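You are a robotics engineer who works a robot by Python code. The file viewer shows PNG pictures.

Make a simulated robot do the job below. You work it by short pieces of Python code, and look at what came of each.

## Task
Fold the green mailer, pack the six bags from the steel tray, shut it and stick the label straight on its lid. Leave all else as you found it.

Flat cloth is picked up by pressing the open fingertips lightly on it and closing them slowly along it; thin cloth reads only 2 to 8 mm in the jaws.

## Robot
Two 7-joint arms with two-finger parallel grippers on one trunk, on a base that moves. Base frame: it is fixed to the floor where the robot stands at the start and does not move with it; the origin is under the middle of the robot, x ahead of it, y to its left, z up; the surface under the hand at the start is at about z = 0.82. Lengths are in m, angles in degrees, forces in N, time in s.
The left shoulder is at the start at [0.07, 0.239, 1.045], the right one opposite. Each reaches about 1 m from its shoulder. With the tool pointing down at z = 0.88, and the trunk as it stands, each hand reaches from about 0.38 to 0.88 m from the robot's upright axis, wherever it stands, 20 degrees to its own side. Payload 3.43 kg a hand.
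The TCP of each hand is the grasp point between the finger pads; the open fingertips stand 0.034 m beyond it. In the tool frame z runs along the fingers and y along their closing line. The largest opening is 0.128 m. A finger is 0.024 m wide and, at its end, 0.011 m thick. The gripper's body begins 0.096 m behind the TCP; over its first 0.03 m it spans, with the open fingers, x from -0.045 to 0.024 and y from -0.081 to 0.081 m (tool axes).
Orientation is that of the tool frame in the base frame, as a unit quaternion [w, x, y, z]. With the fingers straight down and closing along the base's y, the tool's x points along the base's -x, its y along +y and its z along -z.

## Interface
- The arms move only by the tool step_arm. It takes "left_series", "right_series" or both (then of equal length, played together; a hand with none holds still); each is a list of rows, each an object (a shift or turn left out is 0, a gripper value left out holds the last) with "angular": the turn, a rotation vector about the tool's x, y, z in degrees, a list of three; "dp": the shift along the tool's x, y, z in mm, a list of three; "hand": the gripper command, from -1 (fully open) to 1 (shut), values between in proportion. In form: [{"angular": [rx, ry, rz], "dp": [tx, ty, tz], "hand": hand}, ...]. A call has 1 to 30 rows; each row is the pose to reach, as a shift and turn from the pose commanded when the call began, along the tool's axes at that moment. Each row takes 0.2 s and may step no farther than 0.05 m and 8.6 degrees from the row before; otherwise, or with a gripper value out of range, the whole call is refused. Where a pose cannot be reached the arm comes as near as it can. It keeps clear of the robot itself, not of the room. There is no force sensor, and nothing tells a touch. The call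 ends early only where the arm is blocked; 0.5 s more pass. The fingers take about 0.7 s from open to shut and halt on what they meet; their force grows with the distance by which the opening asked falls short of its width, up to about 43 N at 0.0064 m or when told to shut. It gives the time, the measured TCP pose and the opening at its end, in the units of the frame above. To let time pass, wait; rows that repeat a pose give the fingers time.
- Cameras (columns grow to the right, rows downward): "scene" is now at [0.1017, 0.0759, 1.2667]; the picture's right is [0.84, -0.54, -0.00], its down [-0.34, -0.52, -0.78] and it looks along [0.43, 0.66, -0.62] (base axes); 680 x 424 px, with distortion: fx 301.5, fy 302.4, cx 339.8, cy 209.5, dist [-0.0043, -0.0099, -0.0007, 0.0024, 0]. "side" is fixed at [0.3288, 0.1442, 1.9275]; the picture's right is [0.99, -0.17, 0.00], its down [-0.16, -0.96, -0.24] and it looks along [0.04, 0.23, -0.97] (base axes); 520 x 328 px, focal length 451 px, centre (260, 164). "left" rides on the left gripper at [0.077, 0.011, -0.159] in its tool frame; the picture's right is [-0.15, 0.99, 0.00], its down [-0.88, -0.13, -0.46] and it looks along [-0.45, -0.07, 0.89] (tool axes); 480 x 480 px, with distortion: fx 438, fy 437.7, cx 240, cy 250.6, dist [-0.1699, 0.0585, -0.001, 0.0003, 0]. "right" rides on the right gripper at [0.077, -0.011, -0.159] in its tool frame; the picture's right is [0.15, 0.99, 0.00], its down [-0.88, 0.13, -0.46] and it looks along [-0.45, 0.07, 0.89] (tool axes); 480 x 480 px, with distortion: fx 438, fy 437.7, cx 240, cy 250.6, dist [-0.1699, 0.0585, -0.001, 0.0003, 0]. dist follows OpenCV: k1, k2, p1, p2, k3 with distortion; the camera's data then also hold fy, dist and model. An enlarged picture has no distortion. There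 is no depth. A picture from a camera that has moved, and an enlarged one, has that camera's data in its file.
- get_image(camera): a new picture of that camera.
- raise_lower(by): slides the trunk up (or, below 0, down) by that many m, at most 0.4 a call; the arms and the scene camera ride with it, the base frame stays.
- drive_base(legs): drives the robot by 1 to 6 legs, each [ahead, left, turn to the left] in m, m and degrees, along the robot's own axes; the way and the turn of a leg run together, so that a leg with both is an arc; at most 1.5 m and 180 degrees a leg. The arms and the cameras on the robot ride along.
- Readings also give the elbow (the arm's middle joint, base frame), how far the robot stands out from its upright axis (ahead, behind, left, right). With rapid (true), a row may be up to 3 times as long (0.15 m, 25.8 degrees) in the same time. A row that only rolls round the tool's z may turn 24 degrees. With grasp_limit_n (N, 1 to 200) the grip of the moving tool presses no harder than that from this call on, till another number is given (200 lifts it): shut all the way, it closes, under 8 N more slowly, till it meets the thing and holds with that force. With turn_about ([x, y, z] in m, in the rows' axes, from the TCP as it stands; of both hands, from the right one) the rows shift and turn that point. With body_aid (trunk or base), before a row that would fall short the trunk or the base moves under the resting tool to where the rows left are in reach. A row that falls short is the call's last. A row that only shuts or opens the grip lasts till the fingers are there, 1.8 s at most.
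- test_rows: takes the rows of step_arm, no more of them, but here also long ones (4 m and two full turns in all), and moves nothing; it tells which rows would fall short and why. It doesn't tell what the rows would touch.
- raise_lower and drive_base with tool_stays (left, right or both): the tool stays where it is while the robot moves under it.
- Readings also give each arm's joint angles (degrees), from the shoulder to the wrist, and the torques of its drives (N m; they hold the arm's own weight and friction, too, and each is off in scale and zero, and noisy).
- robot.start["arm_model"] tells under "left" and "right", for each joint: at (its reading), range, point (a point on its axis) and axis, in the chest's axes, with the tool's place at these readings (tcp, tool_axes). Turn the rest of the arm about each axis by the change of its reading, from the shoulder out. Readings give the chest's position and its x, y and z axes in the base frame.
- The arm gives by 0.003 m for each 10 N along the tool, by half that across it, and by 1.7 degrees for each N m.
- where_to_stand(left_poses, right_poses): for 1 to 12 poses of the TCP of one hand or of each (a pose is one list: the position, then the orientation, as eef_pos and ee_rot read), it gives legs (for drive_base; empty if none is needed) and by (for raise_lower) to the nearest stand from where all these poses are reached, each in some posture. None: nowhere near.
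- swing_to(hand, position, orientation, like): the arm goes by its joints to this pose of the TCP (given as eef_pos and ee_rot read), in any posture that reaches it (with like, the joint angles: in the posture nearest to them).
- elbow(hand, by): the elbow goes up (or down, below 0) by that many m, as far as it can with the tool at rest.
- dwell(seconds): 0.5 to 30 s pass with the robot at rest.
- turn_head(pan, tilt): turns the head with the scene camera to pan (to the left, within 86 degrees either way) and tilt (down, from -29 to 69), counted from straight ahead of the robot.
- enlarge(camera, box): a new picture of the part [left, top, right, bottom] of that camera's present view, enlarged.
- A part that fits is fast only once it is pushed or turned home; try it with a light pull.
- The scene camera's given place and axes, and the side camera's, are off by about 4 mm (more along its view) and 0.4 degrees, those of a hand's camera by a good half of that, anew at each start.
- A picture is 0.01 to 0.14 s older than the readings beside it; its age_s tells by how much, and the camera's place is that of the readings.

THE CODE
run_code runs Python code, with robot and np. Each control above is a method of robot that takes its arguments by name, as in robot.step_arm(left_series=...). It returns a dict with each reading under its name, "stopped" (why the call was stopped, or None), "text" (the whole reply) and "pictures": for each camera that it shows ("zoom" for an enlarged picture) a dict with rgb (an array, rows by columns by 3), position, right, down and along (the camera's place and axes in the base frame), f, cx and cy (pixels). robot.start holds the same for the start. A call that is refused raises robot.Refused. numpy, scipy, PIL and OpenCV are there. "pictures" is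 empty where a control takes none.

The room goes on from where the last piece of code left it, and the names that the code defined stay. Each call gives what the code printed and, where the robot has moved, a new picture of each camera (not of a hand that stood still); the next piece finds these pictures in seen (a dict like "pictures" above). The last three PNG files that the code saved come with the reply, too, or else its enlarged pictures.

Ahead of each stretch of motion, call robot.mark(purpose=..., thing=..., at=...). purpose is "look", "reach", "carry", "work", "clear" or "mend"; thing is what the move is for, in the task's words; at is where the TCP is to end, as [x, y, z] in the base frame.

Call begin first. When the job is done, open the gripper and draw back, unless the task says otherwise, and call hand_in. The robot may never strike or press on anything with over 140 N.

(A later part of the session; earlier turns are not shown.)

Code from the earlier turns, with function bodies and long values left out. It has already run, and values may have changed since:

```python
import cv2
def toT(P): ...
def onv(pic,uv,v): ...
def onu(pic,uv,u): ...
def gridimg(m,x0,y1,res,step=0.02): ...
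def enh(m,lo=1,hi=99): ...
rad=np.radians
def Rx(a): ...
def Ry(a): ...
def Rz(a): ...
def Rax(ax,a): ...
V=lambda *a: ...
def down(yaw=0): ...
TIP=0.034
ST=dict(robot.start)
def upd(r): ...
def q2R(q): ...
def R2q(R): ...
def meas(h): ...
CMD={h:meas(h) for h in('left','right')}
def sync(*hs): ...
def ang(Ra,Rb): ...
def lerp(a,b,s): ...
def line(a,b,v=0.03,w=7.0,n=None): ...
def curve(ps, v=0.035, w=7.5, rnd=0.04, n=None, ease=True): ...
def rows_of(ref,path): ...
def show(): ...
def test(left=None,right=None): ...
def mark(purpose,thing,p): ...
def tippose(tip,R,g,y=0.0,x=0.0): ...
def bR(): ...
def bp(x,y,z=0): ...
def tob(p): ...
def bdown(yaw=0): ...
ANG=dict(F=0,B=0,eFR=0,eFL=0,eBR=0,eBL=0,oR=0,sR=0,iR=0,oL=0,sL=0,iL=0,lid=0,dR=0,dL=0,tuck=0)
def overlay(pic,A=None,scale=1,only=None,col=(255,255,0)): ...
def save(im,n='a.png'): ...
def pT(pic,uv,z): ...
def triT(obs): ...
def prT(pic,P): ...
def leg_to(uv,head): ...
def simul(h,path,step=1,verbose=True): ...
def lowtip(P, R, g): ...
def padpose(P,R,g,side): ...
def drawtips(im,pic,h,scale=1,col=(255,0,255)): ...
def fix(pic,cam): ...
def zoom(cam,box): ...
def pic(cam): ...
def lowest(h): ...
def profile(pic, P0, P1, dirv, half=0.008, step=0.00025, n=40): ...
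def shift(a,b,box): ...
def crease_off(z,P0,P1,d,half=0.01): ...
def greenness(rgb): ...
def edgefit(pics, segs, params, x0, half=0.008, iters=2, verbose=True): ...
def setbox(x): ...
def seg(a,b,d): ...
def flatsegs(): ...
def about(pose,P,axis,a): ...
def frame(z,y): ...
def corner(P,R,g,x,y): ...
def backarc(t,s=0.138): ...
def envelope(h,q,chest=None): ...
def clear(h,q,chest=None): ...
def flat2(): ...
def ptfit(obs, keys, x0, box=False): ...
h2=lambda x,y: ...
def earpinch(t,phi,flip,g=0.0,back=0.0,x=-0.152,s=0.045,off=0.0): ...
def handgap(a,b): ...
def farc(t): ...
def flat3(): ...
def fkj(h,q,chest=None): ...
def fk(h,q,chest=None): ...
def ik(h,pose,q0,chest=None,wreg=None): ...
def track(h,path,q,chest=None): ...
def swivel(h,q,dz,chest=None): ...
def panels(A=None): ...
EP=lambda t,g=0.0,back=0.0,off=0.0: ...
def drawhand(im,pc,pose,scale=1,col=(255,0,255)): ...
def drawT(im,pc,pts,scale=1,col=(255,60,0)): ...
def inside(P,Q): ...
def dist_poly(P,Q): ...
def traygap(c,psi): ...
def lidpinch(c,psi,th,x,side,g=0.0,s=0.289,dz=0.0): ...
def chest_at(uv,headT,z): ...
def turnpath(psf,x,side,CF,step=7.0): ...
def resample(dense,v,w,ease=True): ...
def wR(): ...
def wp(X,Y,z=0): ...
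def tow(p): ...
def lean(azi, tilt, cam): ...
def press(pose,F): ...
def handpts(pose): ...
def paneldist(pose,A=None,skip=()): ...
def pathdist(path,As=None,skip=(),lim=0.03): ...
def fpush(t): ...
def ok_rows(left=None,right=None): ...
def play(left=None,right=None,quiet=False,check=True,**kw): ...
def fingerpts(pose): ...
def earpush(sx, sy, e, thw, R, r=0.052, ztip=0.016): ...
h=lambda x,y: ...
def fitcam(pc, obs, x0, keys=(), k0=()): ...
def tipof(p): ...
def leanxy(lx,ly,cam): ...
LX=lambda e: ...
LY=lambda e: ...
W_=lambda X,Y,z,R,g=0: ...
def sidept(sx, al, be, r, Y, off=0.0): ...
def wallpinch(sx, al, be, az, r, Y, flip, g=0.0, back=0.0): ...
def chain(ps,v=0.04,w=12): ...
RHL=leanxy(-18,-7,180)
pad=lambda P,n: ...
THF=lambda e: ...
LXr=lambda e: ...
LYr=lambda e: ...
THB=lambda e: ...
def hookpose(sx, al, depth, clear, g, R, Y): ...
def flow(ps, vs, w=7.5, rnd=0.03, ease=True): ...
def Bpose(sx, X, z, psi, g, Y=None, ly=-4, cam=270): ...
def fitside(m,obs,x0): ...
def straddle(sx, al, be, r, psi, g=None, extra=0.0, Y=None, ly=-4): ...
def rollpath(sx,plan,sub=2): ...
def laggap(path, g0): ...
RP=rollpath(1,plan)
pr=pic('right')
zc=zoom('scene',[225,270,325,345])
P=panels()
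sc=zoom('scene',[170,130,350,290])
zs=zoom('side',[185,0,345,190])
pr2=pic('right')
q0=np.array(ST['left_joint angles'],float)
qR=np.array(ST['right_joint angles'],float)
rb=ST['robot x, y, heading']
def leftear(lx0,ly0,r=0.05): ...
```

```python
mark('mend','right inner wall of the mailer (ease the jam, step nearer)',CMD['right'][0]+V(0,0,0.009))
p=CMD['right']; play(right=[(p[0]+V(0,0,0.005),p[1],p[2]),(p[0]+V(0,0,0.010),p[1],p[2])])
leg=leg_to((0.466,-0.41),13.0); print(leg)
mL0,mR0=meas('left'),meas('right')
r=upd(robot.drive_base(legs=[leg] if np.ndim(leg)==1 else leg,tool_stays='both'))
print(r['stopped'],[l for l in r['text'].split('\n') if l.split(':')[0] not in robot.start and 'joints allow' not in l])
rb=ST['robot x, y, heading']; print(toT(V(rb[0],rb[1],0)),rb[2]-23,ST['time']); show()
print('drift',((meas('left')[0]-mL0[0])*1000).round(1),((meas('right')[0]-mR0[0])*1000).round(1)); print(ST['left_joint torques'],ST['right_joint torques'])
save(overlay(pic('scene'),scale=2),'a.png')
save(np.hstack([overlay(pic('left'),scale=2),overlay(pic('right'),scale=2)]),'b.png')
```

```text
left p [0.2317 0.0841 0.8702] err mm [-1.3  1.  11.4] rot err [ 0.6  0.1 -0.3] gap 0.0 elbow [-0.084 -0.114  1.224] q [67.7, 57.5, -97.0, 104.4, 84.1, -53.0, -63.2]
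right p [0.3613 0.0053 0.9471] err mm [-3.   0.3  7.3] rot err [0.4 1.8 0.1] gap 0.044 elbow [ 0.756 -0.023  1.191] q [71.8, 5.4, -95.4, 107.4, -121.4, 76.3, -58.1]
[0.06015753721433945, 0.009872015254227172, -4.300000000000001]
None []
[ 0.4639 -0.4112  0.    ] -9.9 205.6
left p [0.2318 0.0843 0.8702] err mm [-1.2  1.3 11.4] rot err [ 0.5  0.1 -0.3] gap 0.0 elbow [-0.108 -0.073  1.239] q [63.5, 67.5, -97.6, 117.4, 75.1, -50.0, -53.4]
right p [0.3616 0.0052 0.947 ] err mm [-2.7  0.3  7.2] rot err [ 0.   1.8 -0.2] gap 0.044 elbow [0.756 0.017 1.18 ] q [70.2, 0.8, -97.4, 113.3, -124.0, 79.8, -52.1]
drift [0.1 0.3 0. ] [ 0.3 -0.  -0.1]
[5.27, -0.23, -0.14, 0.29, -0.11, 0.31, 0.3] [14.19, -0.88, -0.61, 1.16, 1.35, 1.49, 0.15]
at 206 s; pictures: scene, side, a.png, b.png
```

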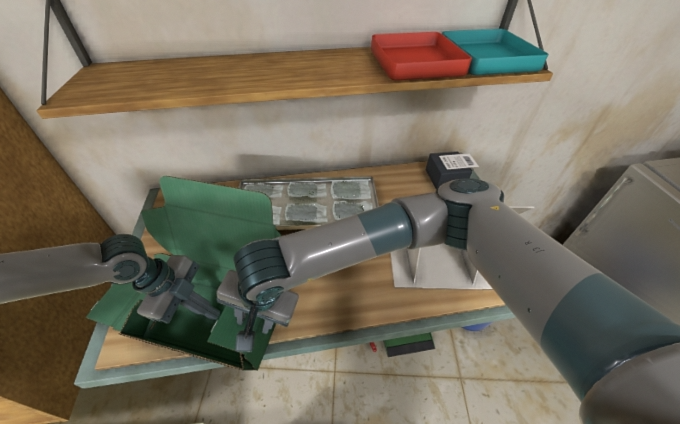

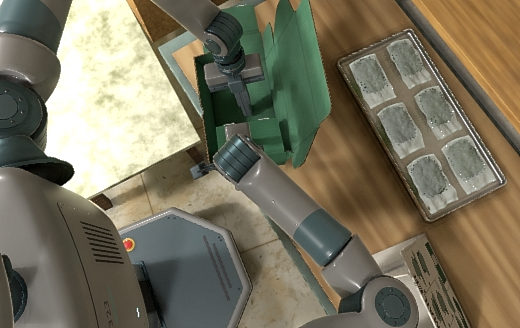

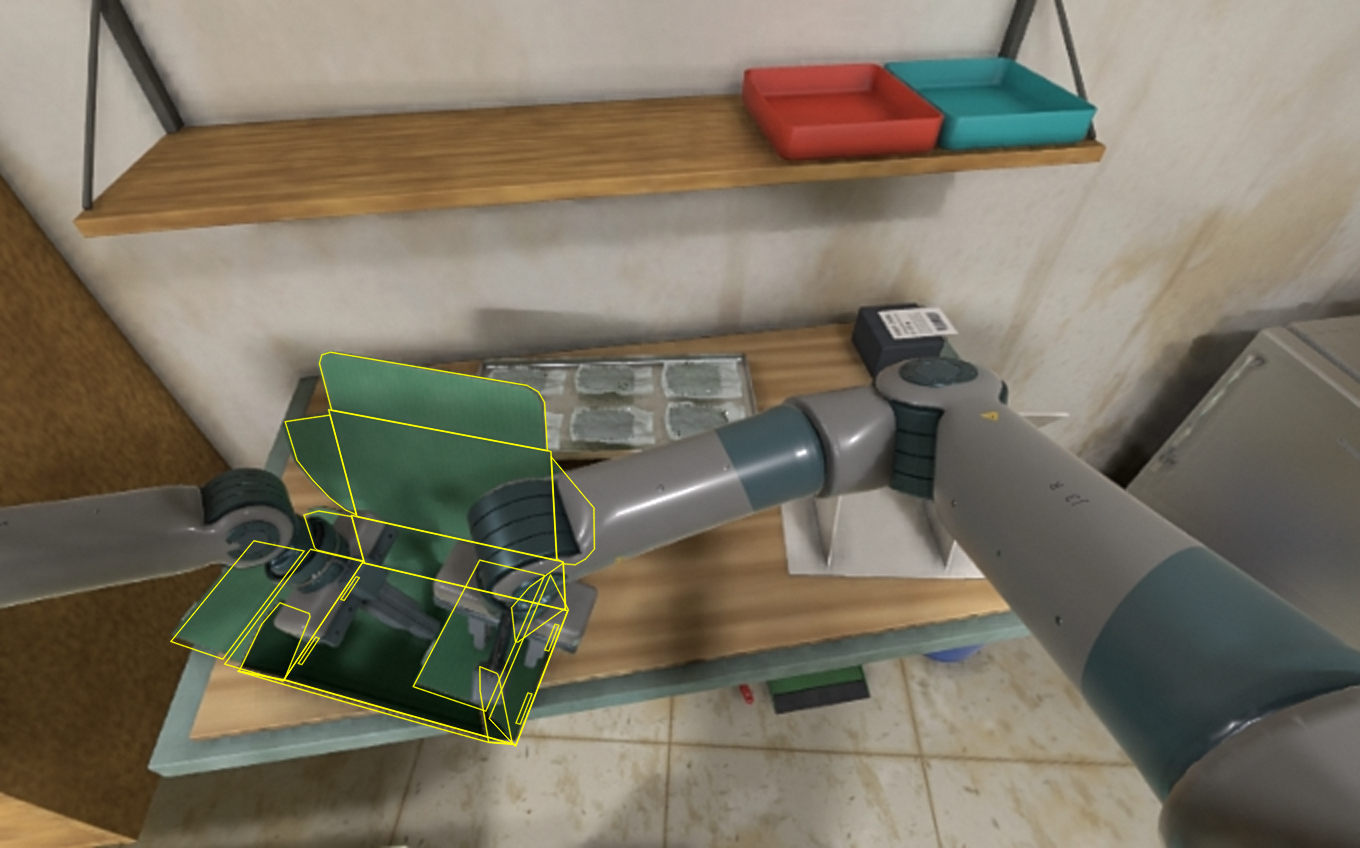

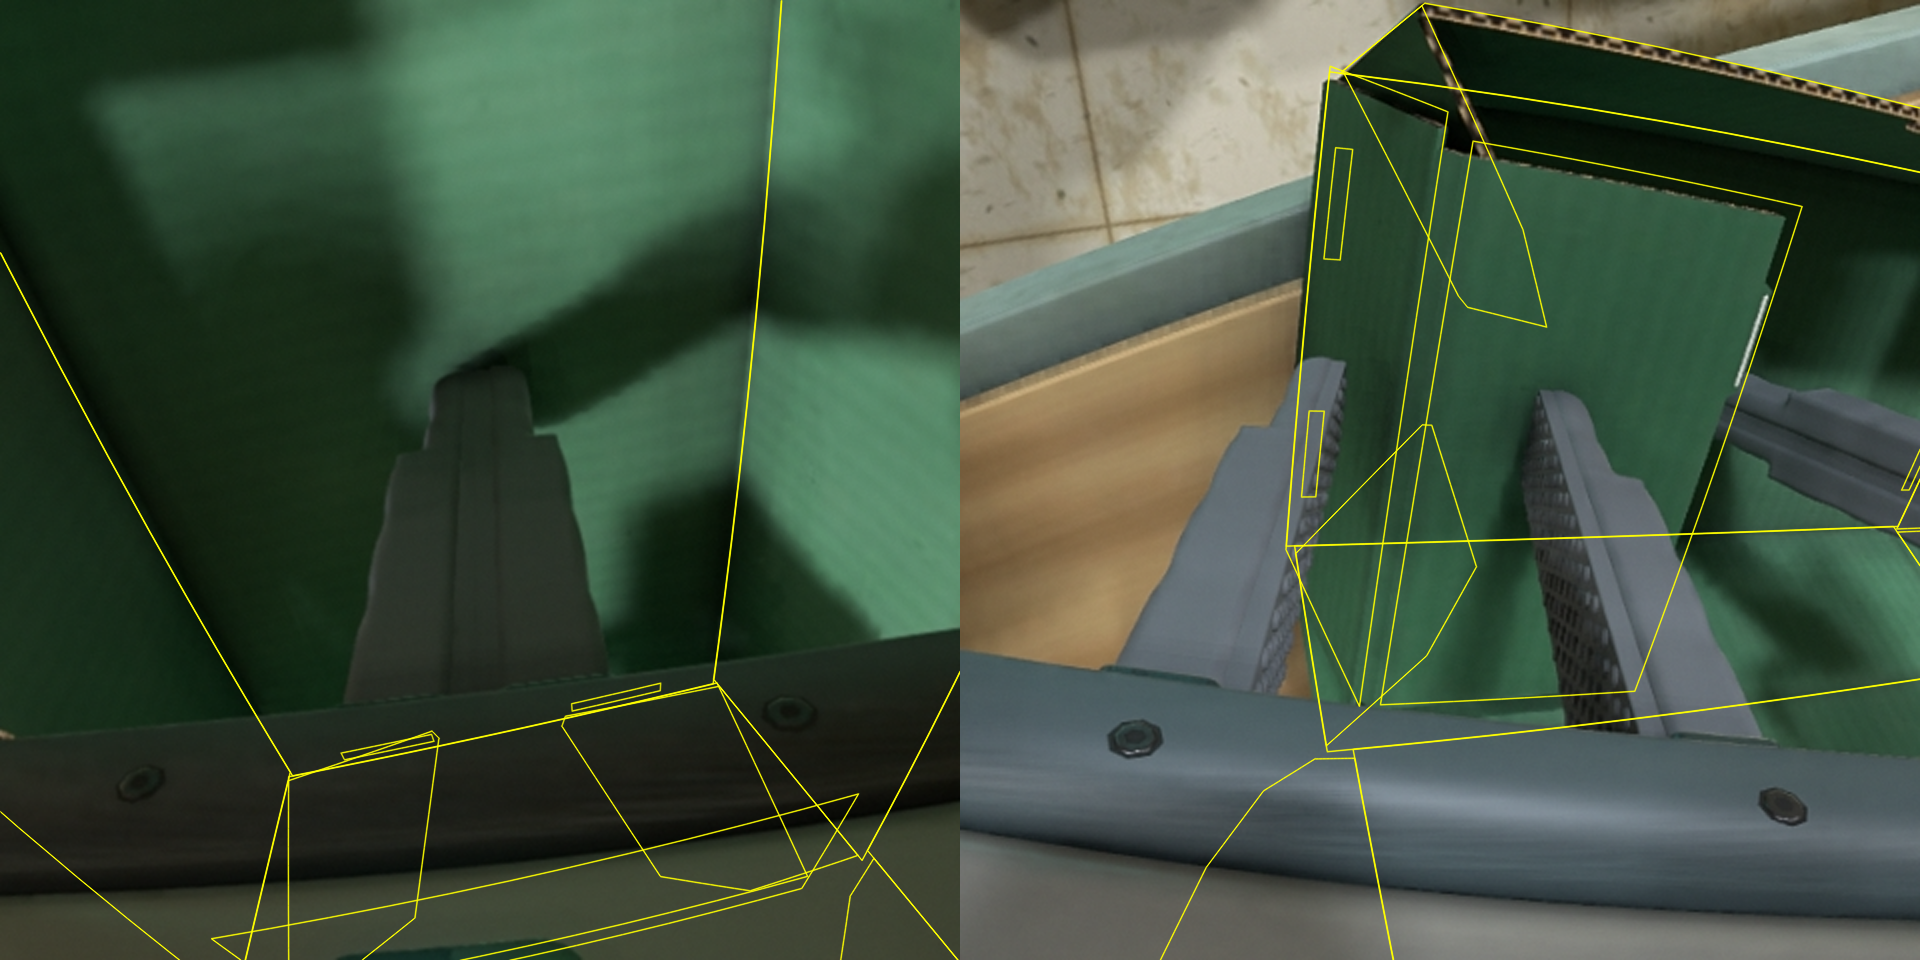

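```python
gR=CMD['right'][2]; sync('left','right'); jam0=CMD['right']
es,D,b0,R0,TH=leftear(-36,-10)
way=[CMD['left'],W_(-0.02,0.014,0.02,RHL),W_(-0.15,0.028,0.018,leanxy(-26,-8,180)),W_(-0.248,0.040,0.014,R0),W_(-0.248,tipof(b0)[1],0.008,R0),b0]
rnd=[0.015,0.02,0.03,0.025]
Lp=flow(way,[0.02,0.03,0.045,0.035,0.025,0.02],rnd=rnd); dd=curve(way,v=0.008,rnd=rnd)
print(len(Lp),pathdist(dd[4:]))
print(pathdist(D[::3],[dict(B=TH(e),eBR=e) for e in es[::3]],skip=('eBR',)), pathdist(D[::3],[dict(B=88,eBR=e) for e in es[::3]],skip=('eBR',)))
Q,err,mar,cl=track('left',Lp+D[::4],np.array(ST['left_joint angles'],float)); print(err,mar.round(),cl)
assert err<0.01 and min(v[0] for v in pathdist(dd[4:]).values())>0.006
mark('reach','left back ear of the mailer',b0[0])
play(left=Lp,right=[press(jam0,42)])
print(ST['right_joint torques'])
save(overlay(pic('scene'),scale=2)[300:800,130:830],'a.png')
save(overlay(pic('left'),scale=2),'b.png')
```

```text
14 {'base': (0.018, 11), 'eFR': (0.019, 12), 'eBR': (0.012, 46), 'dR': (0.028, 46), 'oR': (0.015, 24), 'iR': (0.011, 33)}
{'base': (0.01, 15), 'eFR': (0.019, 14), 'B': (0.021, 21), 'lid': (0.021, 21), 'dR': (0.02, 21), 'oR': (0.006, 3), 'iR': (0.025, 3)} {'base': (0.01, 15), 'eFR': (0.019, 14), 'B': (0.019, 21), 'lid': (-0.003, 20), 'tuck': (0.019, 21), 'dR': (-0.003, 20), 'oR': (0.006, 3), 'iR': (0.025, 3)}
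0.00036556985244121993 [103.  72.  48.  28.  31.  37.  41.] {'unit': 0.084, 'shelf': 0.131, 'wall': 0.227, 'bench': 0.363, 'stand': 0.445}
left p [0.0994 0.2732 0.8675] err mm [ 1.3 -0.7 -2.1] rot err [-0.  -0.   0.1] gap 0.0 elbow [-0.055 -0.014  1.204] q [61.3, 56.2, -85.9, 54.7, 128.8, -69.7, -121.1]
right p [0.3614 0.0054 0.9455] err mm [ 1.2 -0.8 10.6] rot err [0.1 1.5 0.1] gap 0.0435 elbow [0.758 0.013 1.176] q [69.8, 1.4, -97.4, 113.9, -125.1, 78.7, -52.1]
[13.12, -1.2, -0.23, -1.95, 0.17, 0.74, 0.25]
at 209 s; pictures: scene, left, side, a.png, b.png
```

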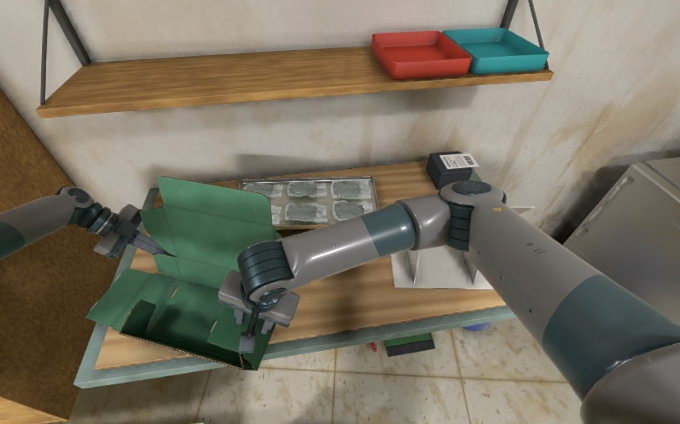

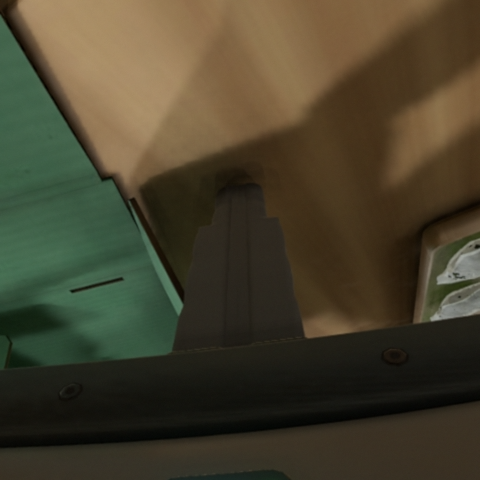

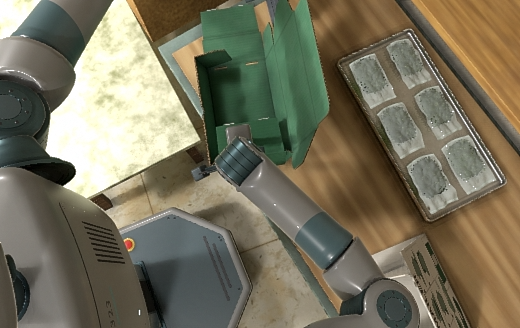

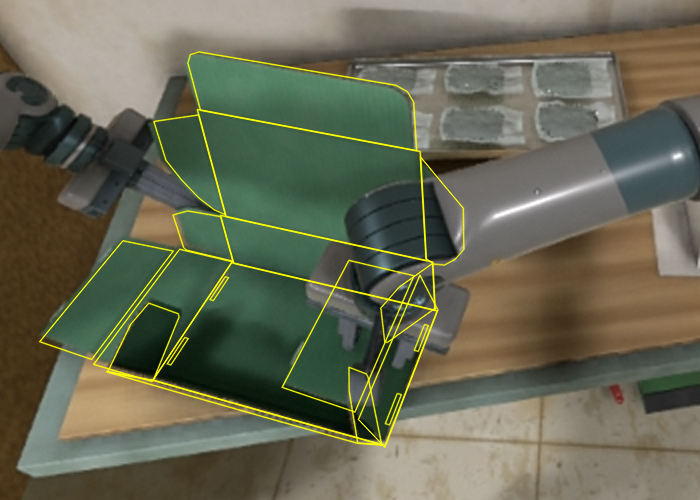

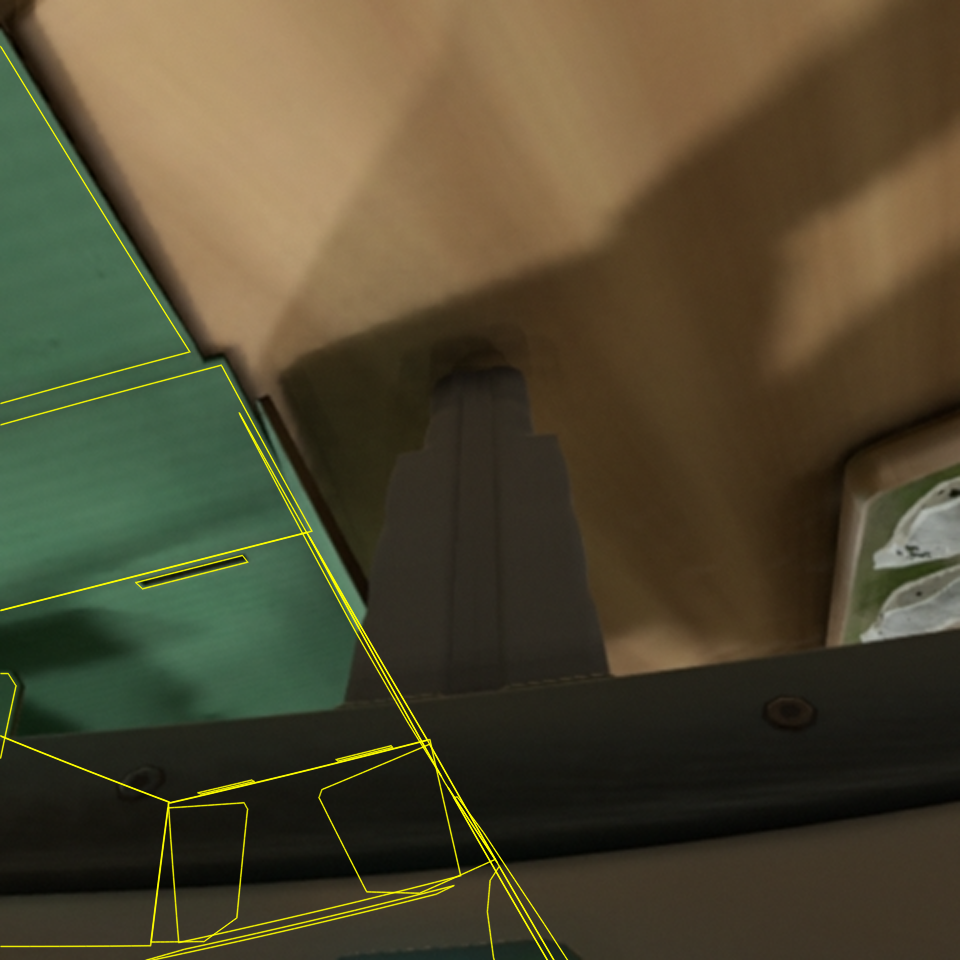

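```python
LX=lambda e:np.interp(e,[0,40,80,120,157],[-36,-36,-30,-18,-10]); LY=lambda e:np.interp(e,[0,40,80,120,157],[-10,-10,-14,-14,-17])
D=[earpush(-1,1,e,TH(e),leanxy(LX(e),LY(e),180),r=0.051,ztip=0.020) for e in es]
path=resample(line(CMD['left'],D[0],n=10)+D[1:],0.015,6); print(len(path))
mark('work','left back ear of the mailer',D[-1][0])
play(left=path)
ANG['eBR']=157
save(overlay(pic('scene'),scale=2)[300:800,130:830],'a.png')
save(np.hstack([overlay(pic('left'),scale=2),overlay(pic('right'),scale=2)]),'b.png')
zs=zoom('side',[185,0,345,190]); save(np.hstack([zs['rgb'],overlay(zs)]),'c.png')
```

```text
15
left p [0.1619 0.1493 0.8871] err mm [ 0.9 -1.9 -0.2] rot err [ 0. -0.  0.] gap 0.0 elbow [-0.133 -0.098  1.257] q [64.2, 73.1, -95.5, 113.4, 69.1, -46.0, -57.8]
right p [0.3612 0.0055 0.945 ] err mm [ 1.  -0.7 10.1] rot err [0.1 1.5 0.1] gap 0.0435 elbow [0.758 0.015 1.177] q [69.7, 1.4, -97.5, 113.7, -125.1, 78.6, -52.2]
at 212 s; pictures: scene, left, side, a.png, b.png, c.png
```

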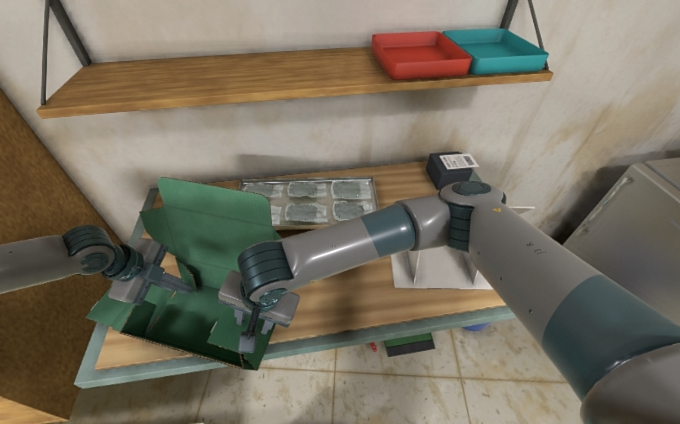

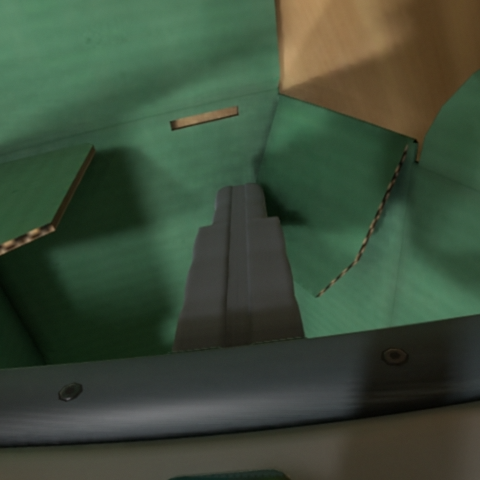

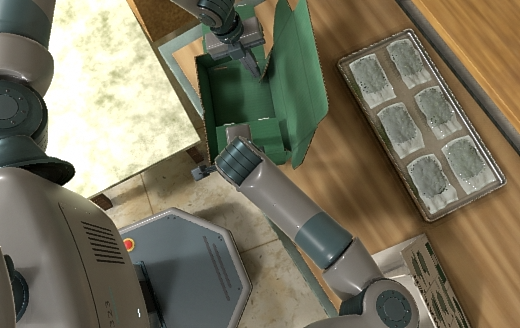

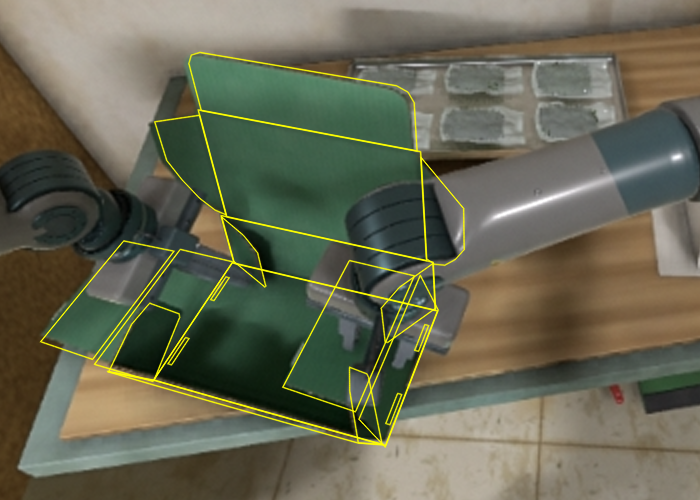

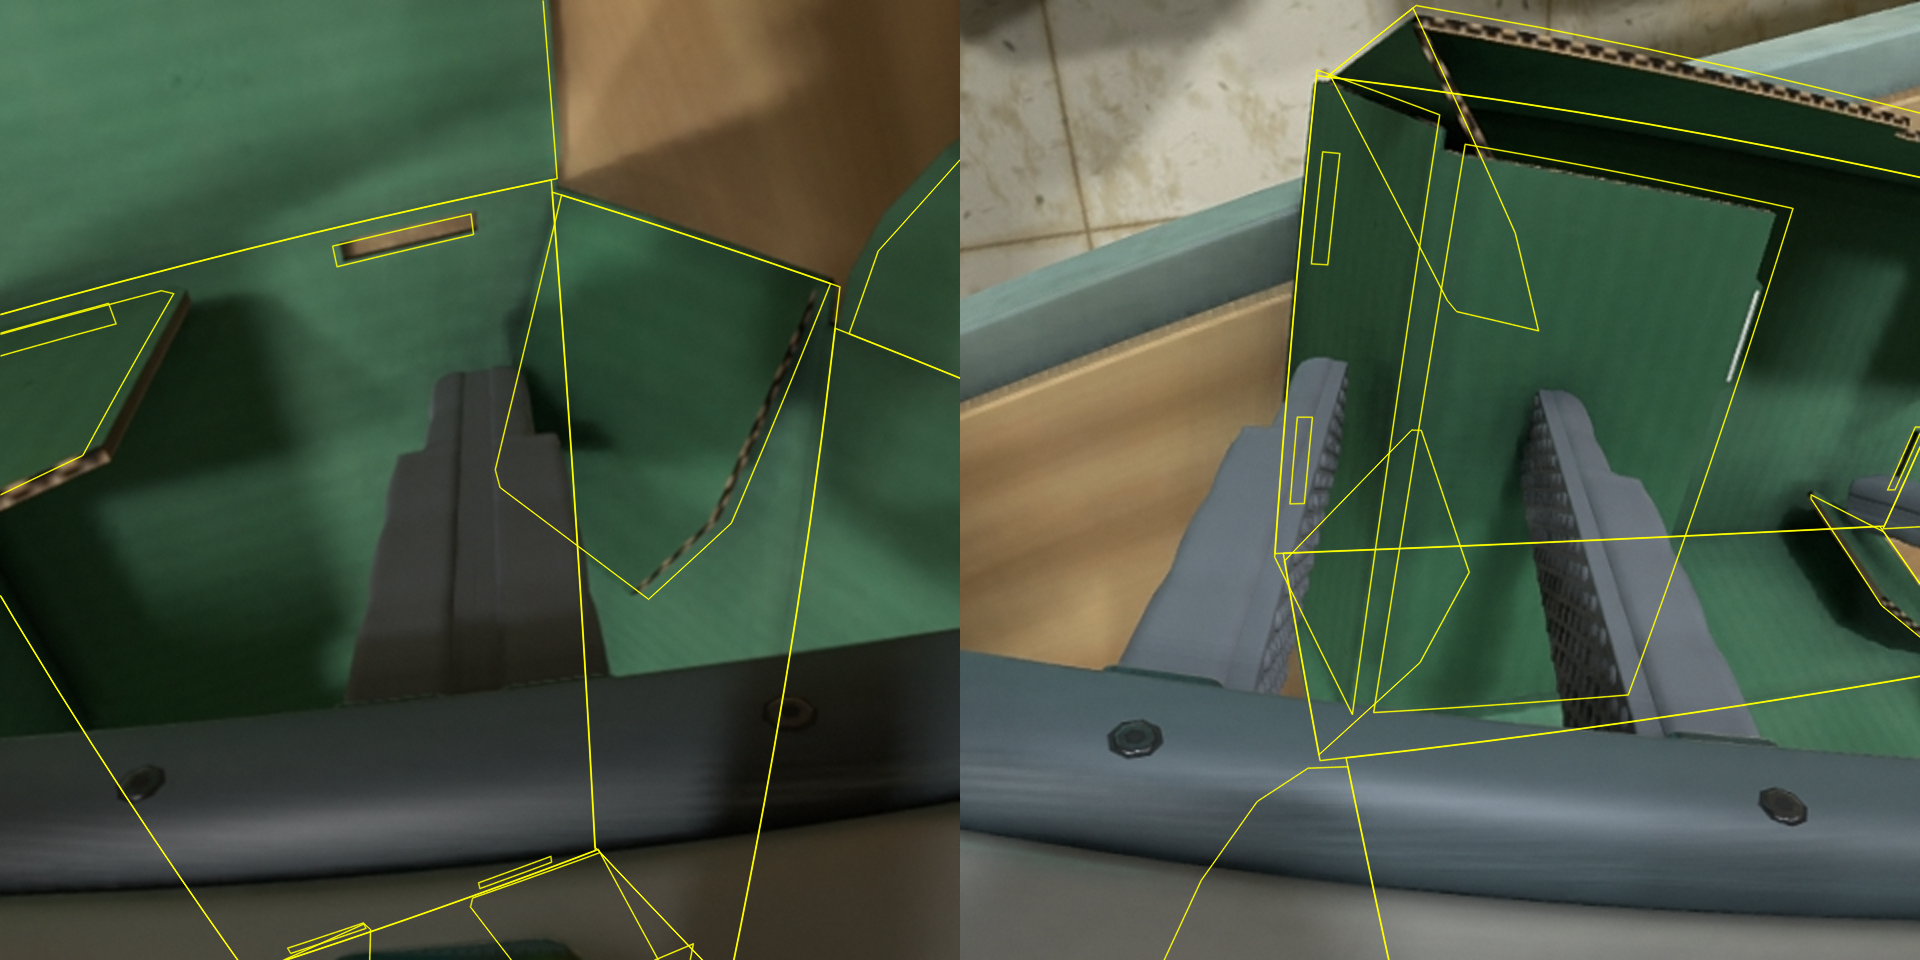

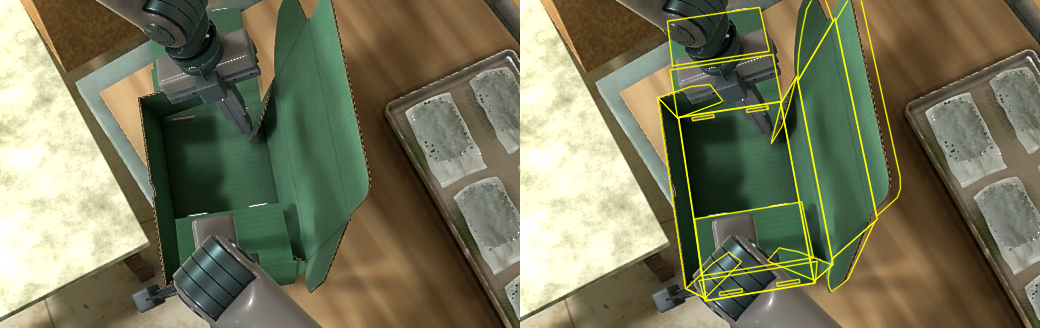

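```python
ANG.update(eBR=80,eFR=87,F=75.5,B=74.5)
P=panels(); cF,cB=tow(P['eFR'][4]),tow(P['eBR'][4]); print(cF,cB)
RV=leanxy(-2,-1.5,180)
top0=tippose(wp(-0.147,0.001,0.100),RV,0.095)
way=[CMD['left'],W_(-0.118,0.030,0.045,leanxy(-10,-13,180)),W_(-0.135,0.012,0.102,leanxy(-5,-7,180)),tippose(wp(-0.143,0.003,0.108),leanxy(-3,-3,180),0.04),top0]
Lp=flow(way,[0.025,0.03,0.03,0.02,0.02],rnd=[0.015,0.012,0.01])
print(len(Lp),pathdist(Lp,skip=('eBR',)),[(round(paneldist(p)['eBR'],3),round(p[2],3)) for p in Lp])
Q,err,mar,cl=track('left',Lp,np.array(ST['left_joint angles'],float)); print(err,mar.round(),cl)
mark('reach','top edges of the two left ears',top0[0])
play(left=Lp)
save(overlay(pic('scene'),scale=2)[300:800,130:830],'a.png')
pl=pic('left'); im=overlay(pl,scale=2); drawtips(im,pl,'left',2); save(im,'b.png')
zs=zoom('scene',[95,260,215,350]); save(np.hstack([zs['rgb'],overlay(zs)]),'c.png')
```

```text
[-0.1446 -0.0507  0.0858] [-0.1505  0.0528  0.0861]
7 {'base': (0.025, 0), 'eFR': (0.017, 6)} [(0.023, np.float64(0.0)), (0.017, np.float64(0.0)), (0.014, np.float64(0.0)), (0.024, np.float64(0.01)), (0.025, np.float64(0.044)), (0.019, np.float64(0.078)), (0.017, 0.095)]
0.00011109640076882757 [ 94.  70.  52.  28.  83.  41. 108.] {'unit': 0.1, 'shelf': 0.155, 'wall': 0.391, 'bench': 0.377, 'stand': 0.511}
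left p [0.1065 0.1296 0.9689] err mm [ 0.4 -0.7 -0.1] rot err [ 0.1 -0.3  0.3] gap 0.0947 elbow [-0.137 -0.105  1.294] q [76.4, 75.6, -94.1, 116.0, 80.3, -73.5, -61.6]
right p [0.3599 0.0044 0.9456] err mm [-0.2 -1.8 10.7] rot err [0.1 1.5 0.1] gap 0.0435 elbow [0.757 0.013 1.174] q [69.7, 1.4, -97.5, 113.7, -125.1, 78.6, -52.2]
at 214 s; pictures: scene, left, side, a.png, b.png, c.png
```

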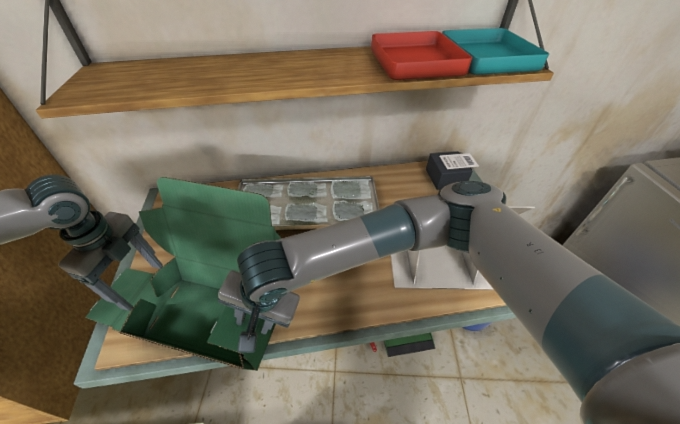

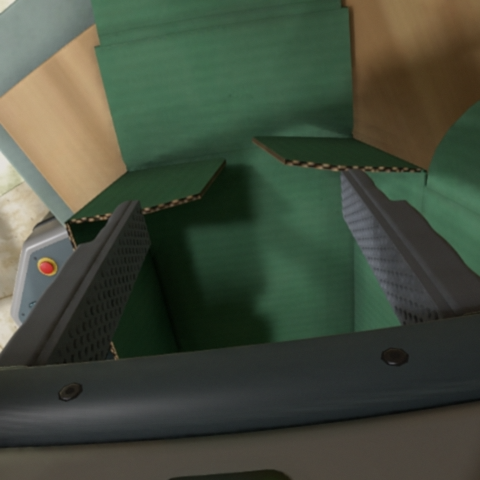

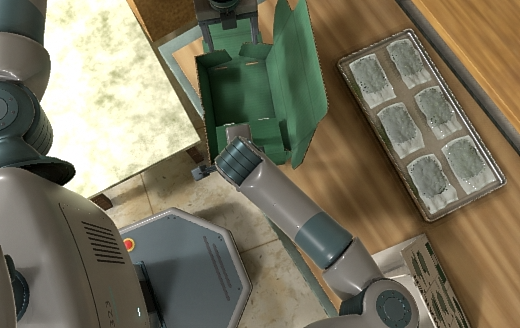

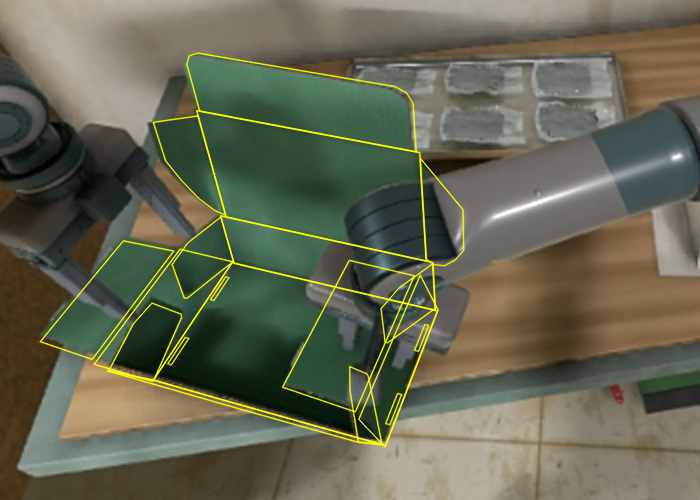

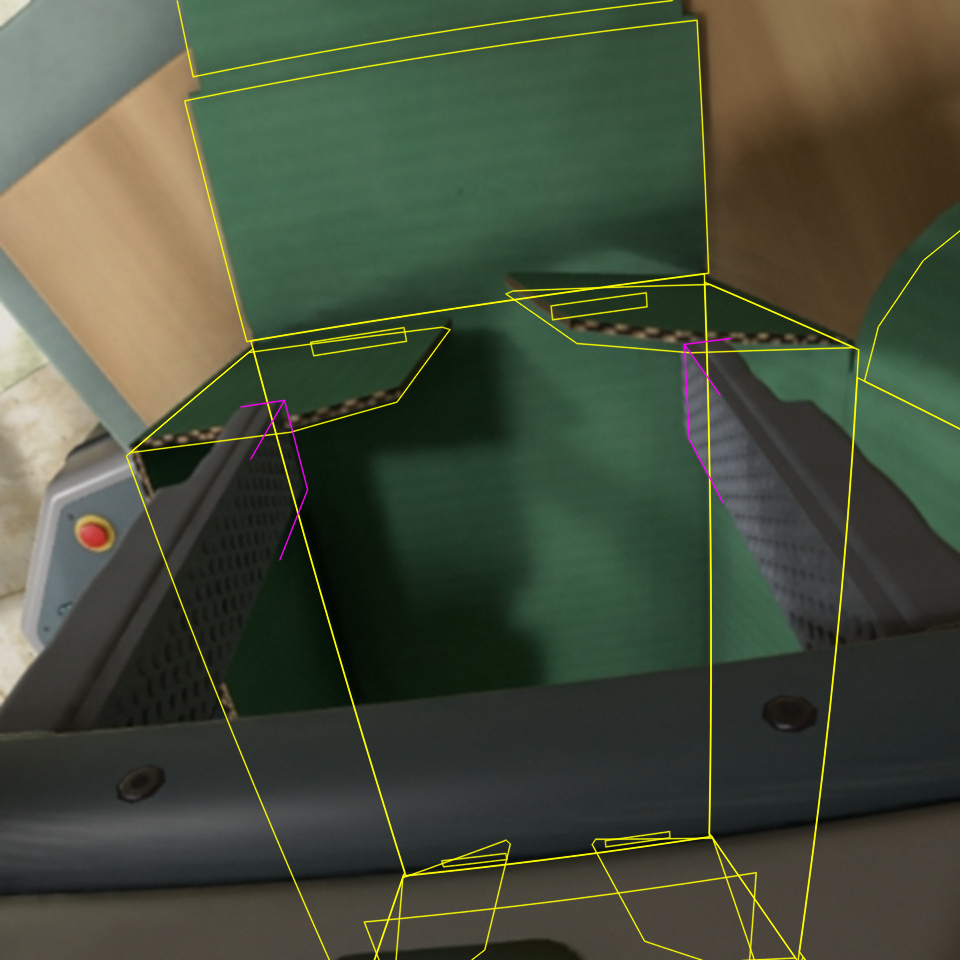

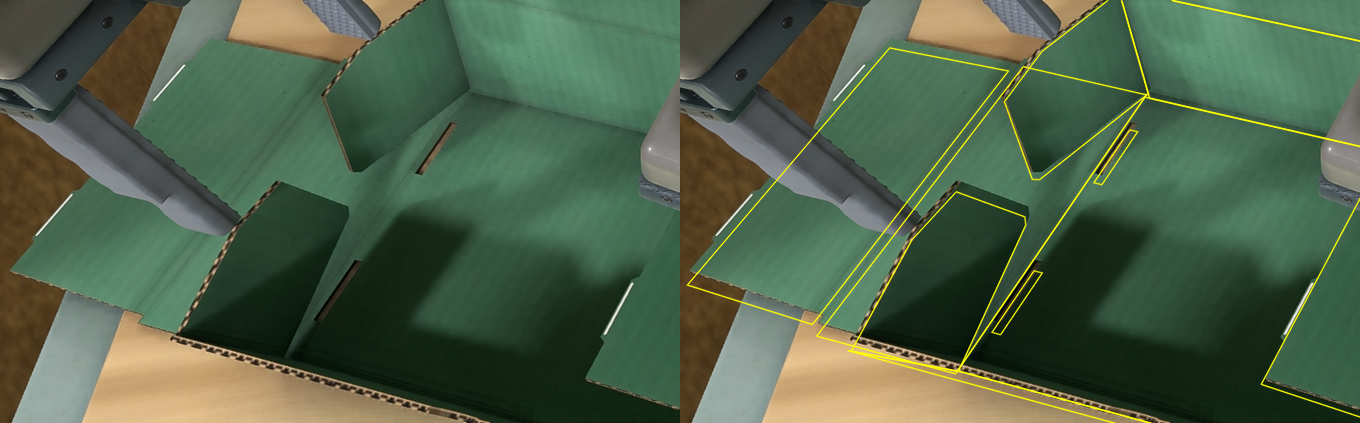

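```python
zr=zoom('right',[200,30,290,120]); zc=zoom('scene',[215,320,285,380]); zr2=zoom('right',[150,20,430,300])
save(np.hstack([zr['rgb'],overlay(zr)]),'a.png'); save(np.hstack([zc['rgb'],overlay(zc)]),'b.png'); save(overlay(zr2,scale=2),'c.png')
m=meas('right'); print('B pad tip',tow(m[0]+m[1]@V(0,m[2]/2,TIP)),'A',tow(m[0]+m[1]@V(0,-m[2]/2,TIP)),(wR().T@m[1]).round(3))
```

```text
B pad tip [ 0.1034 -0.0147  0.0851] A [ 0.1448 -0.0142  0.0716] [[-0.004 -0.951 -0.31 ]
 [-0.999 -0.011  0.049]
 [-0.05   0.31  -0.949]]
at 214 s; pictures: a.png, b.png, c.png
```

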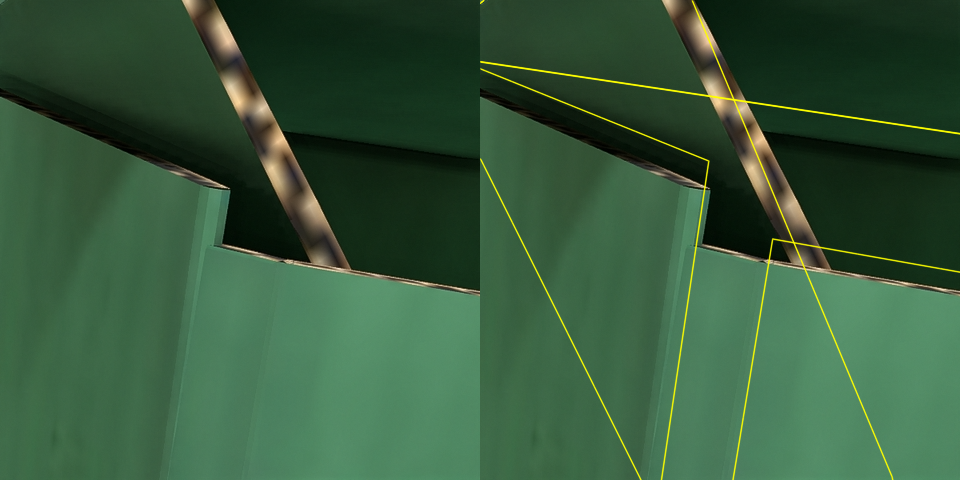

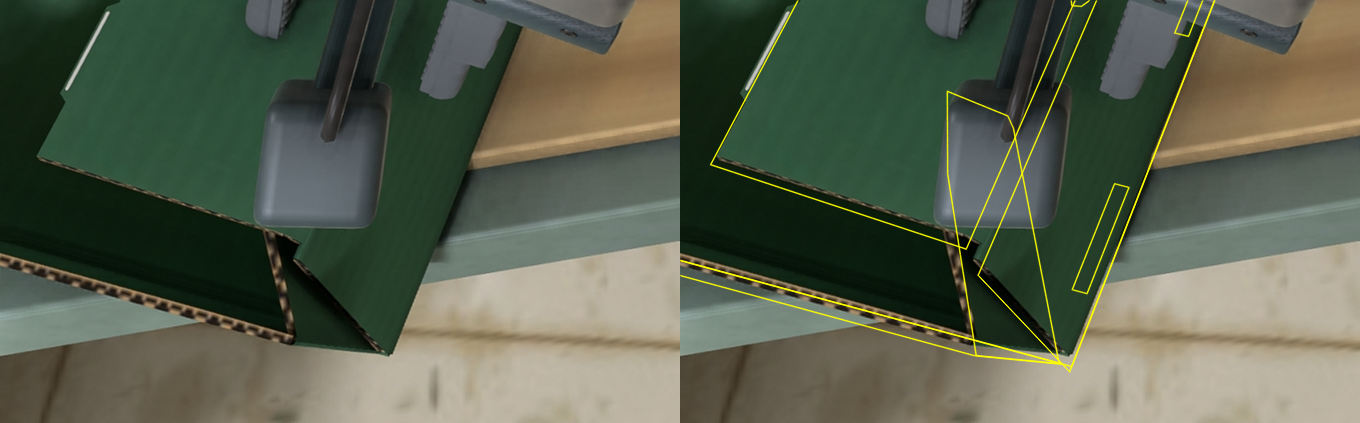

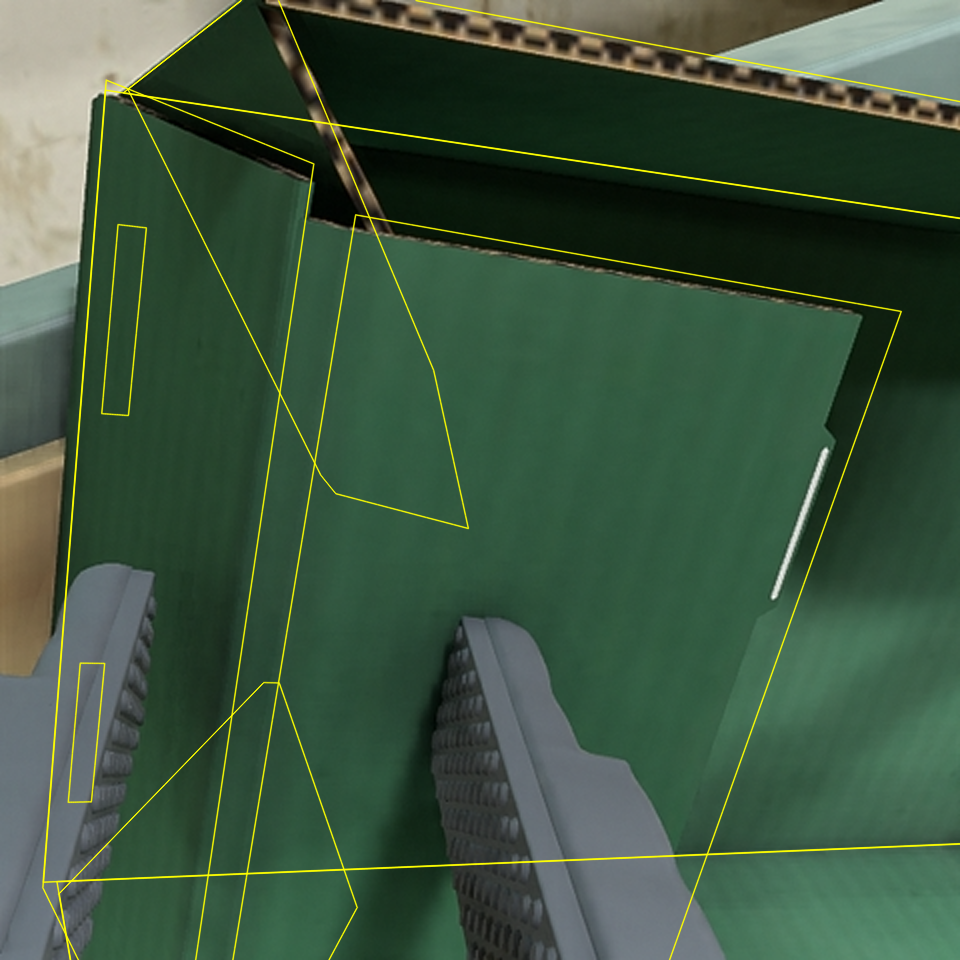

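```python
c=wp(0.0,0.002,0); setbox([c[0],c[1],156.9])
def eartop(phi,sink):
    Y=0.079+0.076*np.sin(rad(phi))-0.048*np.cos(rad(phi)); z=0.076*np.cos(rad(phi))+0.048*np.sin(rad(phi))-0.0015
    return tippose(wp(-0.150,0.0,z-sink),RV,0.095-2*(0.0508-Y))
Lp=[eartop(14,-0.009),eartop(14,-0.001),eartop(14,0.003),eartop(14,0.004)]+[eartop(p,s) for p,s in[(12,0.004),(9.5,0.004),(7,0.004),(4.5,0.005),(2,0.0055)]]
Lp=Lp[:4]+laggap(Lp[4:],0.095)+[eartop(2,0.0065)]
YS=-0.014
r1=straddle(1,87,177,0.032,20,None,0.002)
print(r1[2],tipof(r1),[round(p[2],4) for p in Lp])
Rp=[CMD['right']]*3+[(jam0[0],jam0[1],jam0[2])]+line((jam0[0],jam0[1],jam0[2]),r1,n=4)
Rp=[(p[0],p[1],jam0[2] if i<7 else p[2]) for i,p in enumerate(Rp)]
mark('mend','front and back walls of the mailer (hold them upright by the left ears)',Lp[-1][0])
play(left=Lp,right=Rp)
ANG.update(F=88,B=88,oL=87,sL=45,iL=45,eFL=88,eBL=88,eBR=77,eFR=85)
save(overlay(pic('scene'),scale=2)[300:800,130:830],'a.png')
pl=pic('left'); im=overlay(pl,scale=2); drawtips(im,pl,'left',2); save(np.hstack([im,overlay(pic('right'),scale=2)]),'b.png')
zs=zoom('side',[185,0,345,190]); save(np.hstack([zs['rgb'],overlay(zs)]),'c.png')
```

```text
0.036836876100598506 [ 0.1351 -0.0136  0.0809] [np.float64(0.095), np.float64(0.095), np.float64(0.095), np.float64(0.095), 0.095, np.float64(0.0891), np.float64(0.0818), np.float64(0.0746), np.float64(0.0676), np.float64(0.0608), np.float64(0.0608)]
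left p [0.1041 0.1329 0.9459] err mm [0.3 0.5 7.3] rot err [ 0.4 -0.4  0.3] gap 0.0594 elbow [-0.136 -0.098  1.288] q [74.0, 74.8, -94.6, 114.2, 78.4, -70.7, -61.9]
right p [0.3714 0.0019 0.9481] err mm [-0.6  0.1  0.4] rot err [ 0.   0.3 -0.3] gap 0.0377 elbow [0.773 0.009 1.175] q [69.5, 3.6, -97.7, 117.2, -128.0, 78.3, -50.8]
at 217 s; pictures: scene, right, left, side, a.png, b.png, c.png
```

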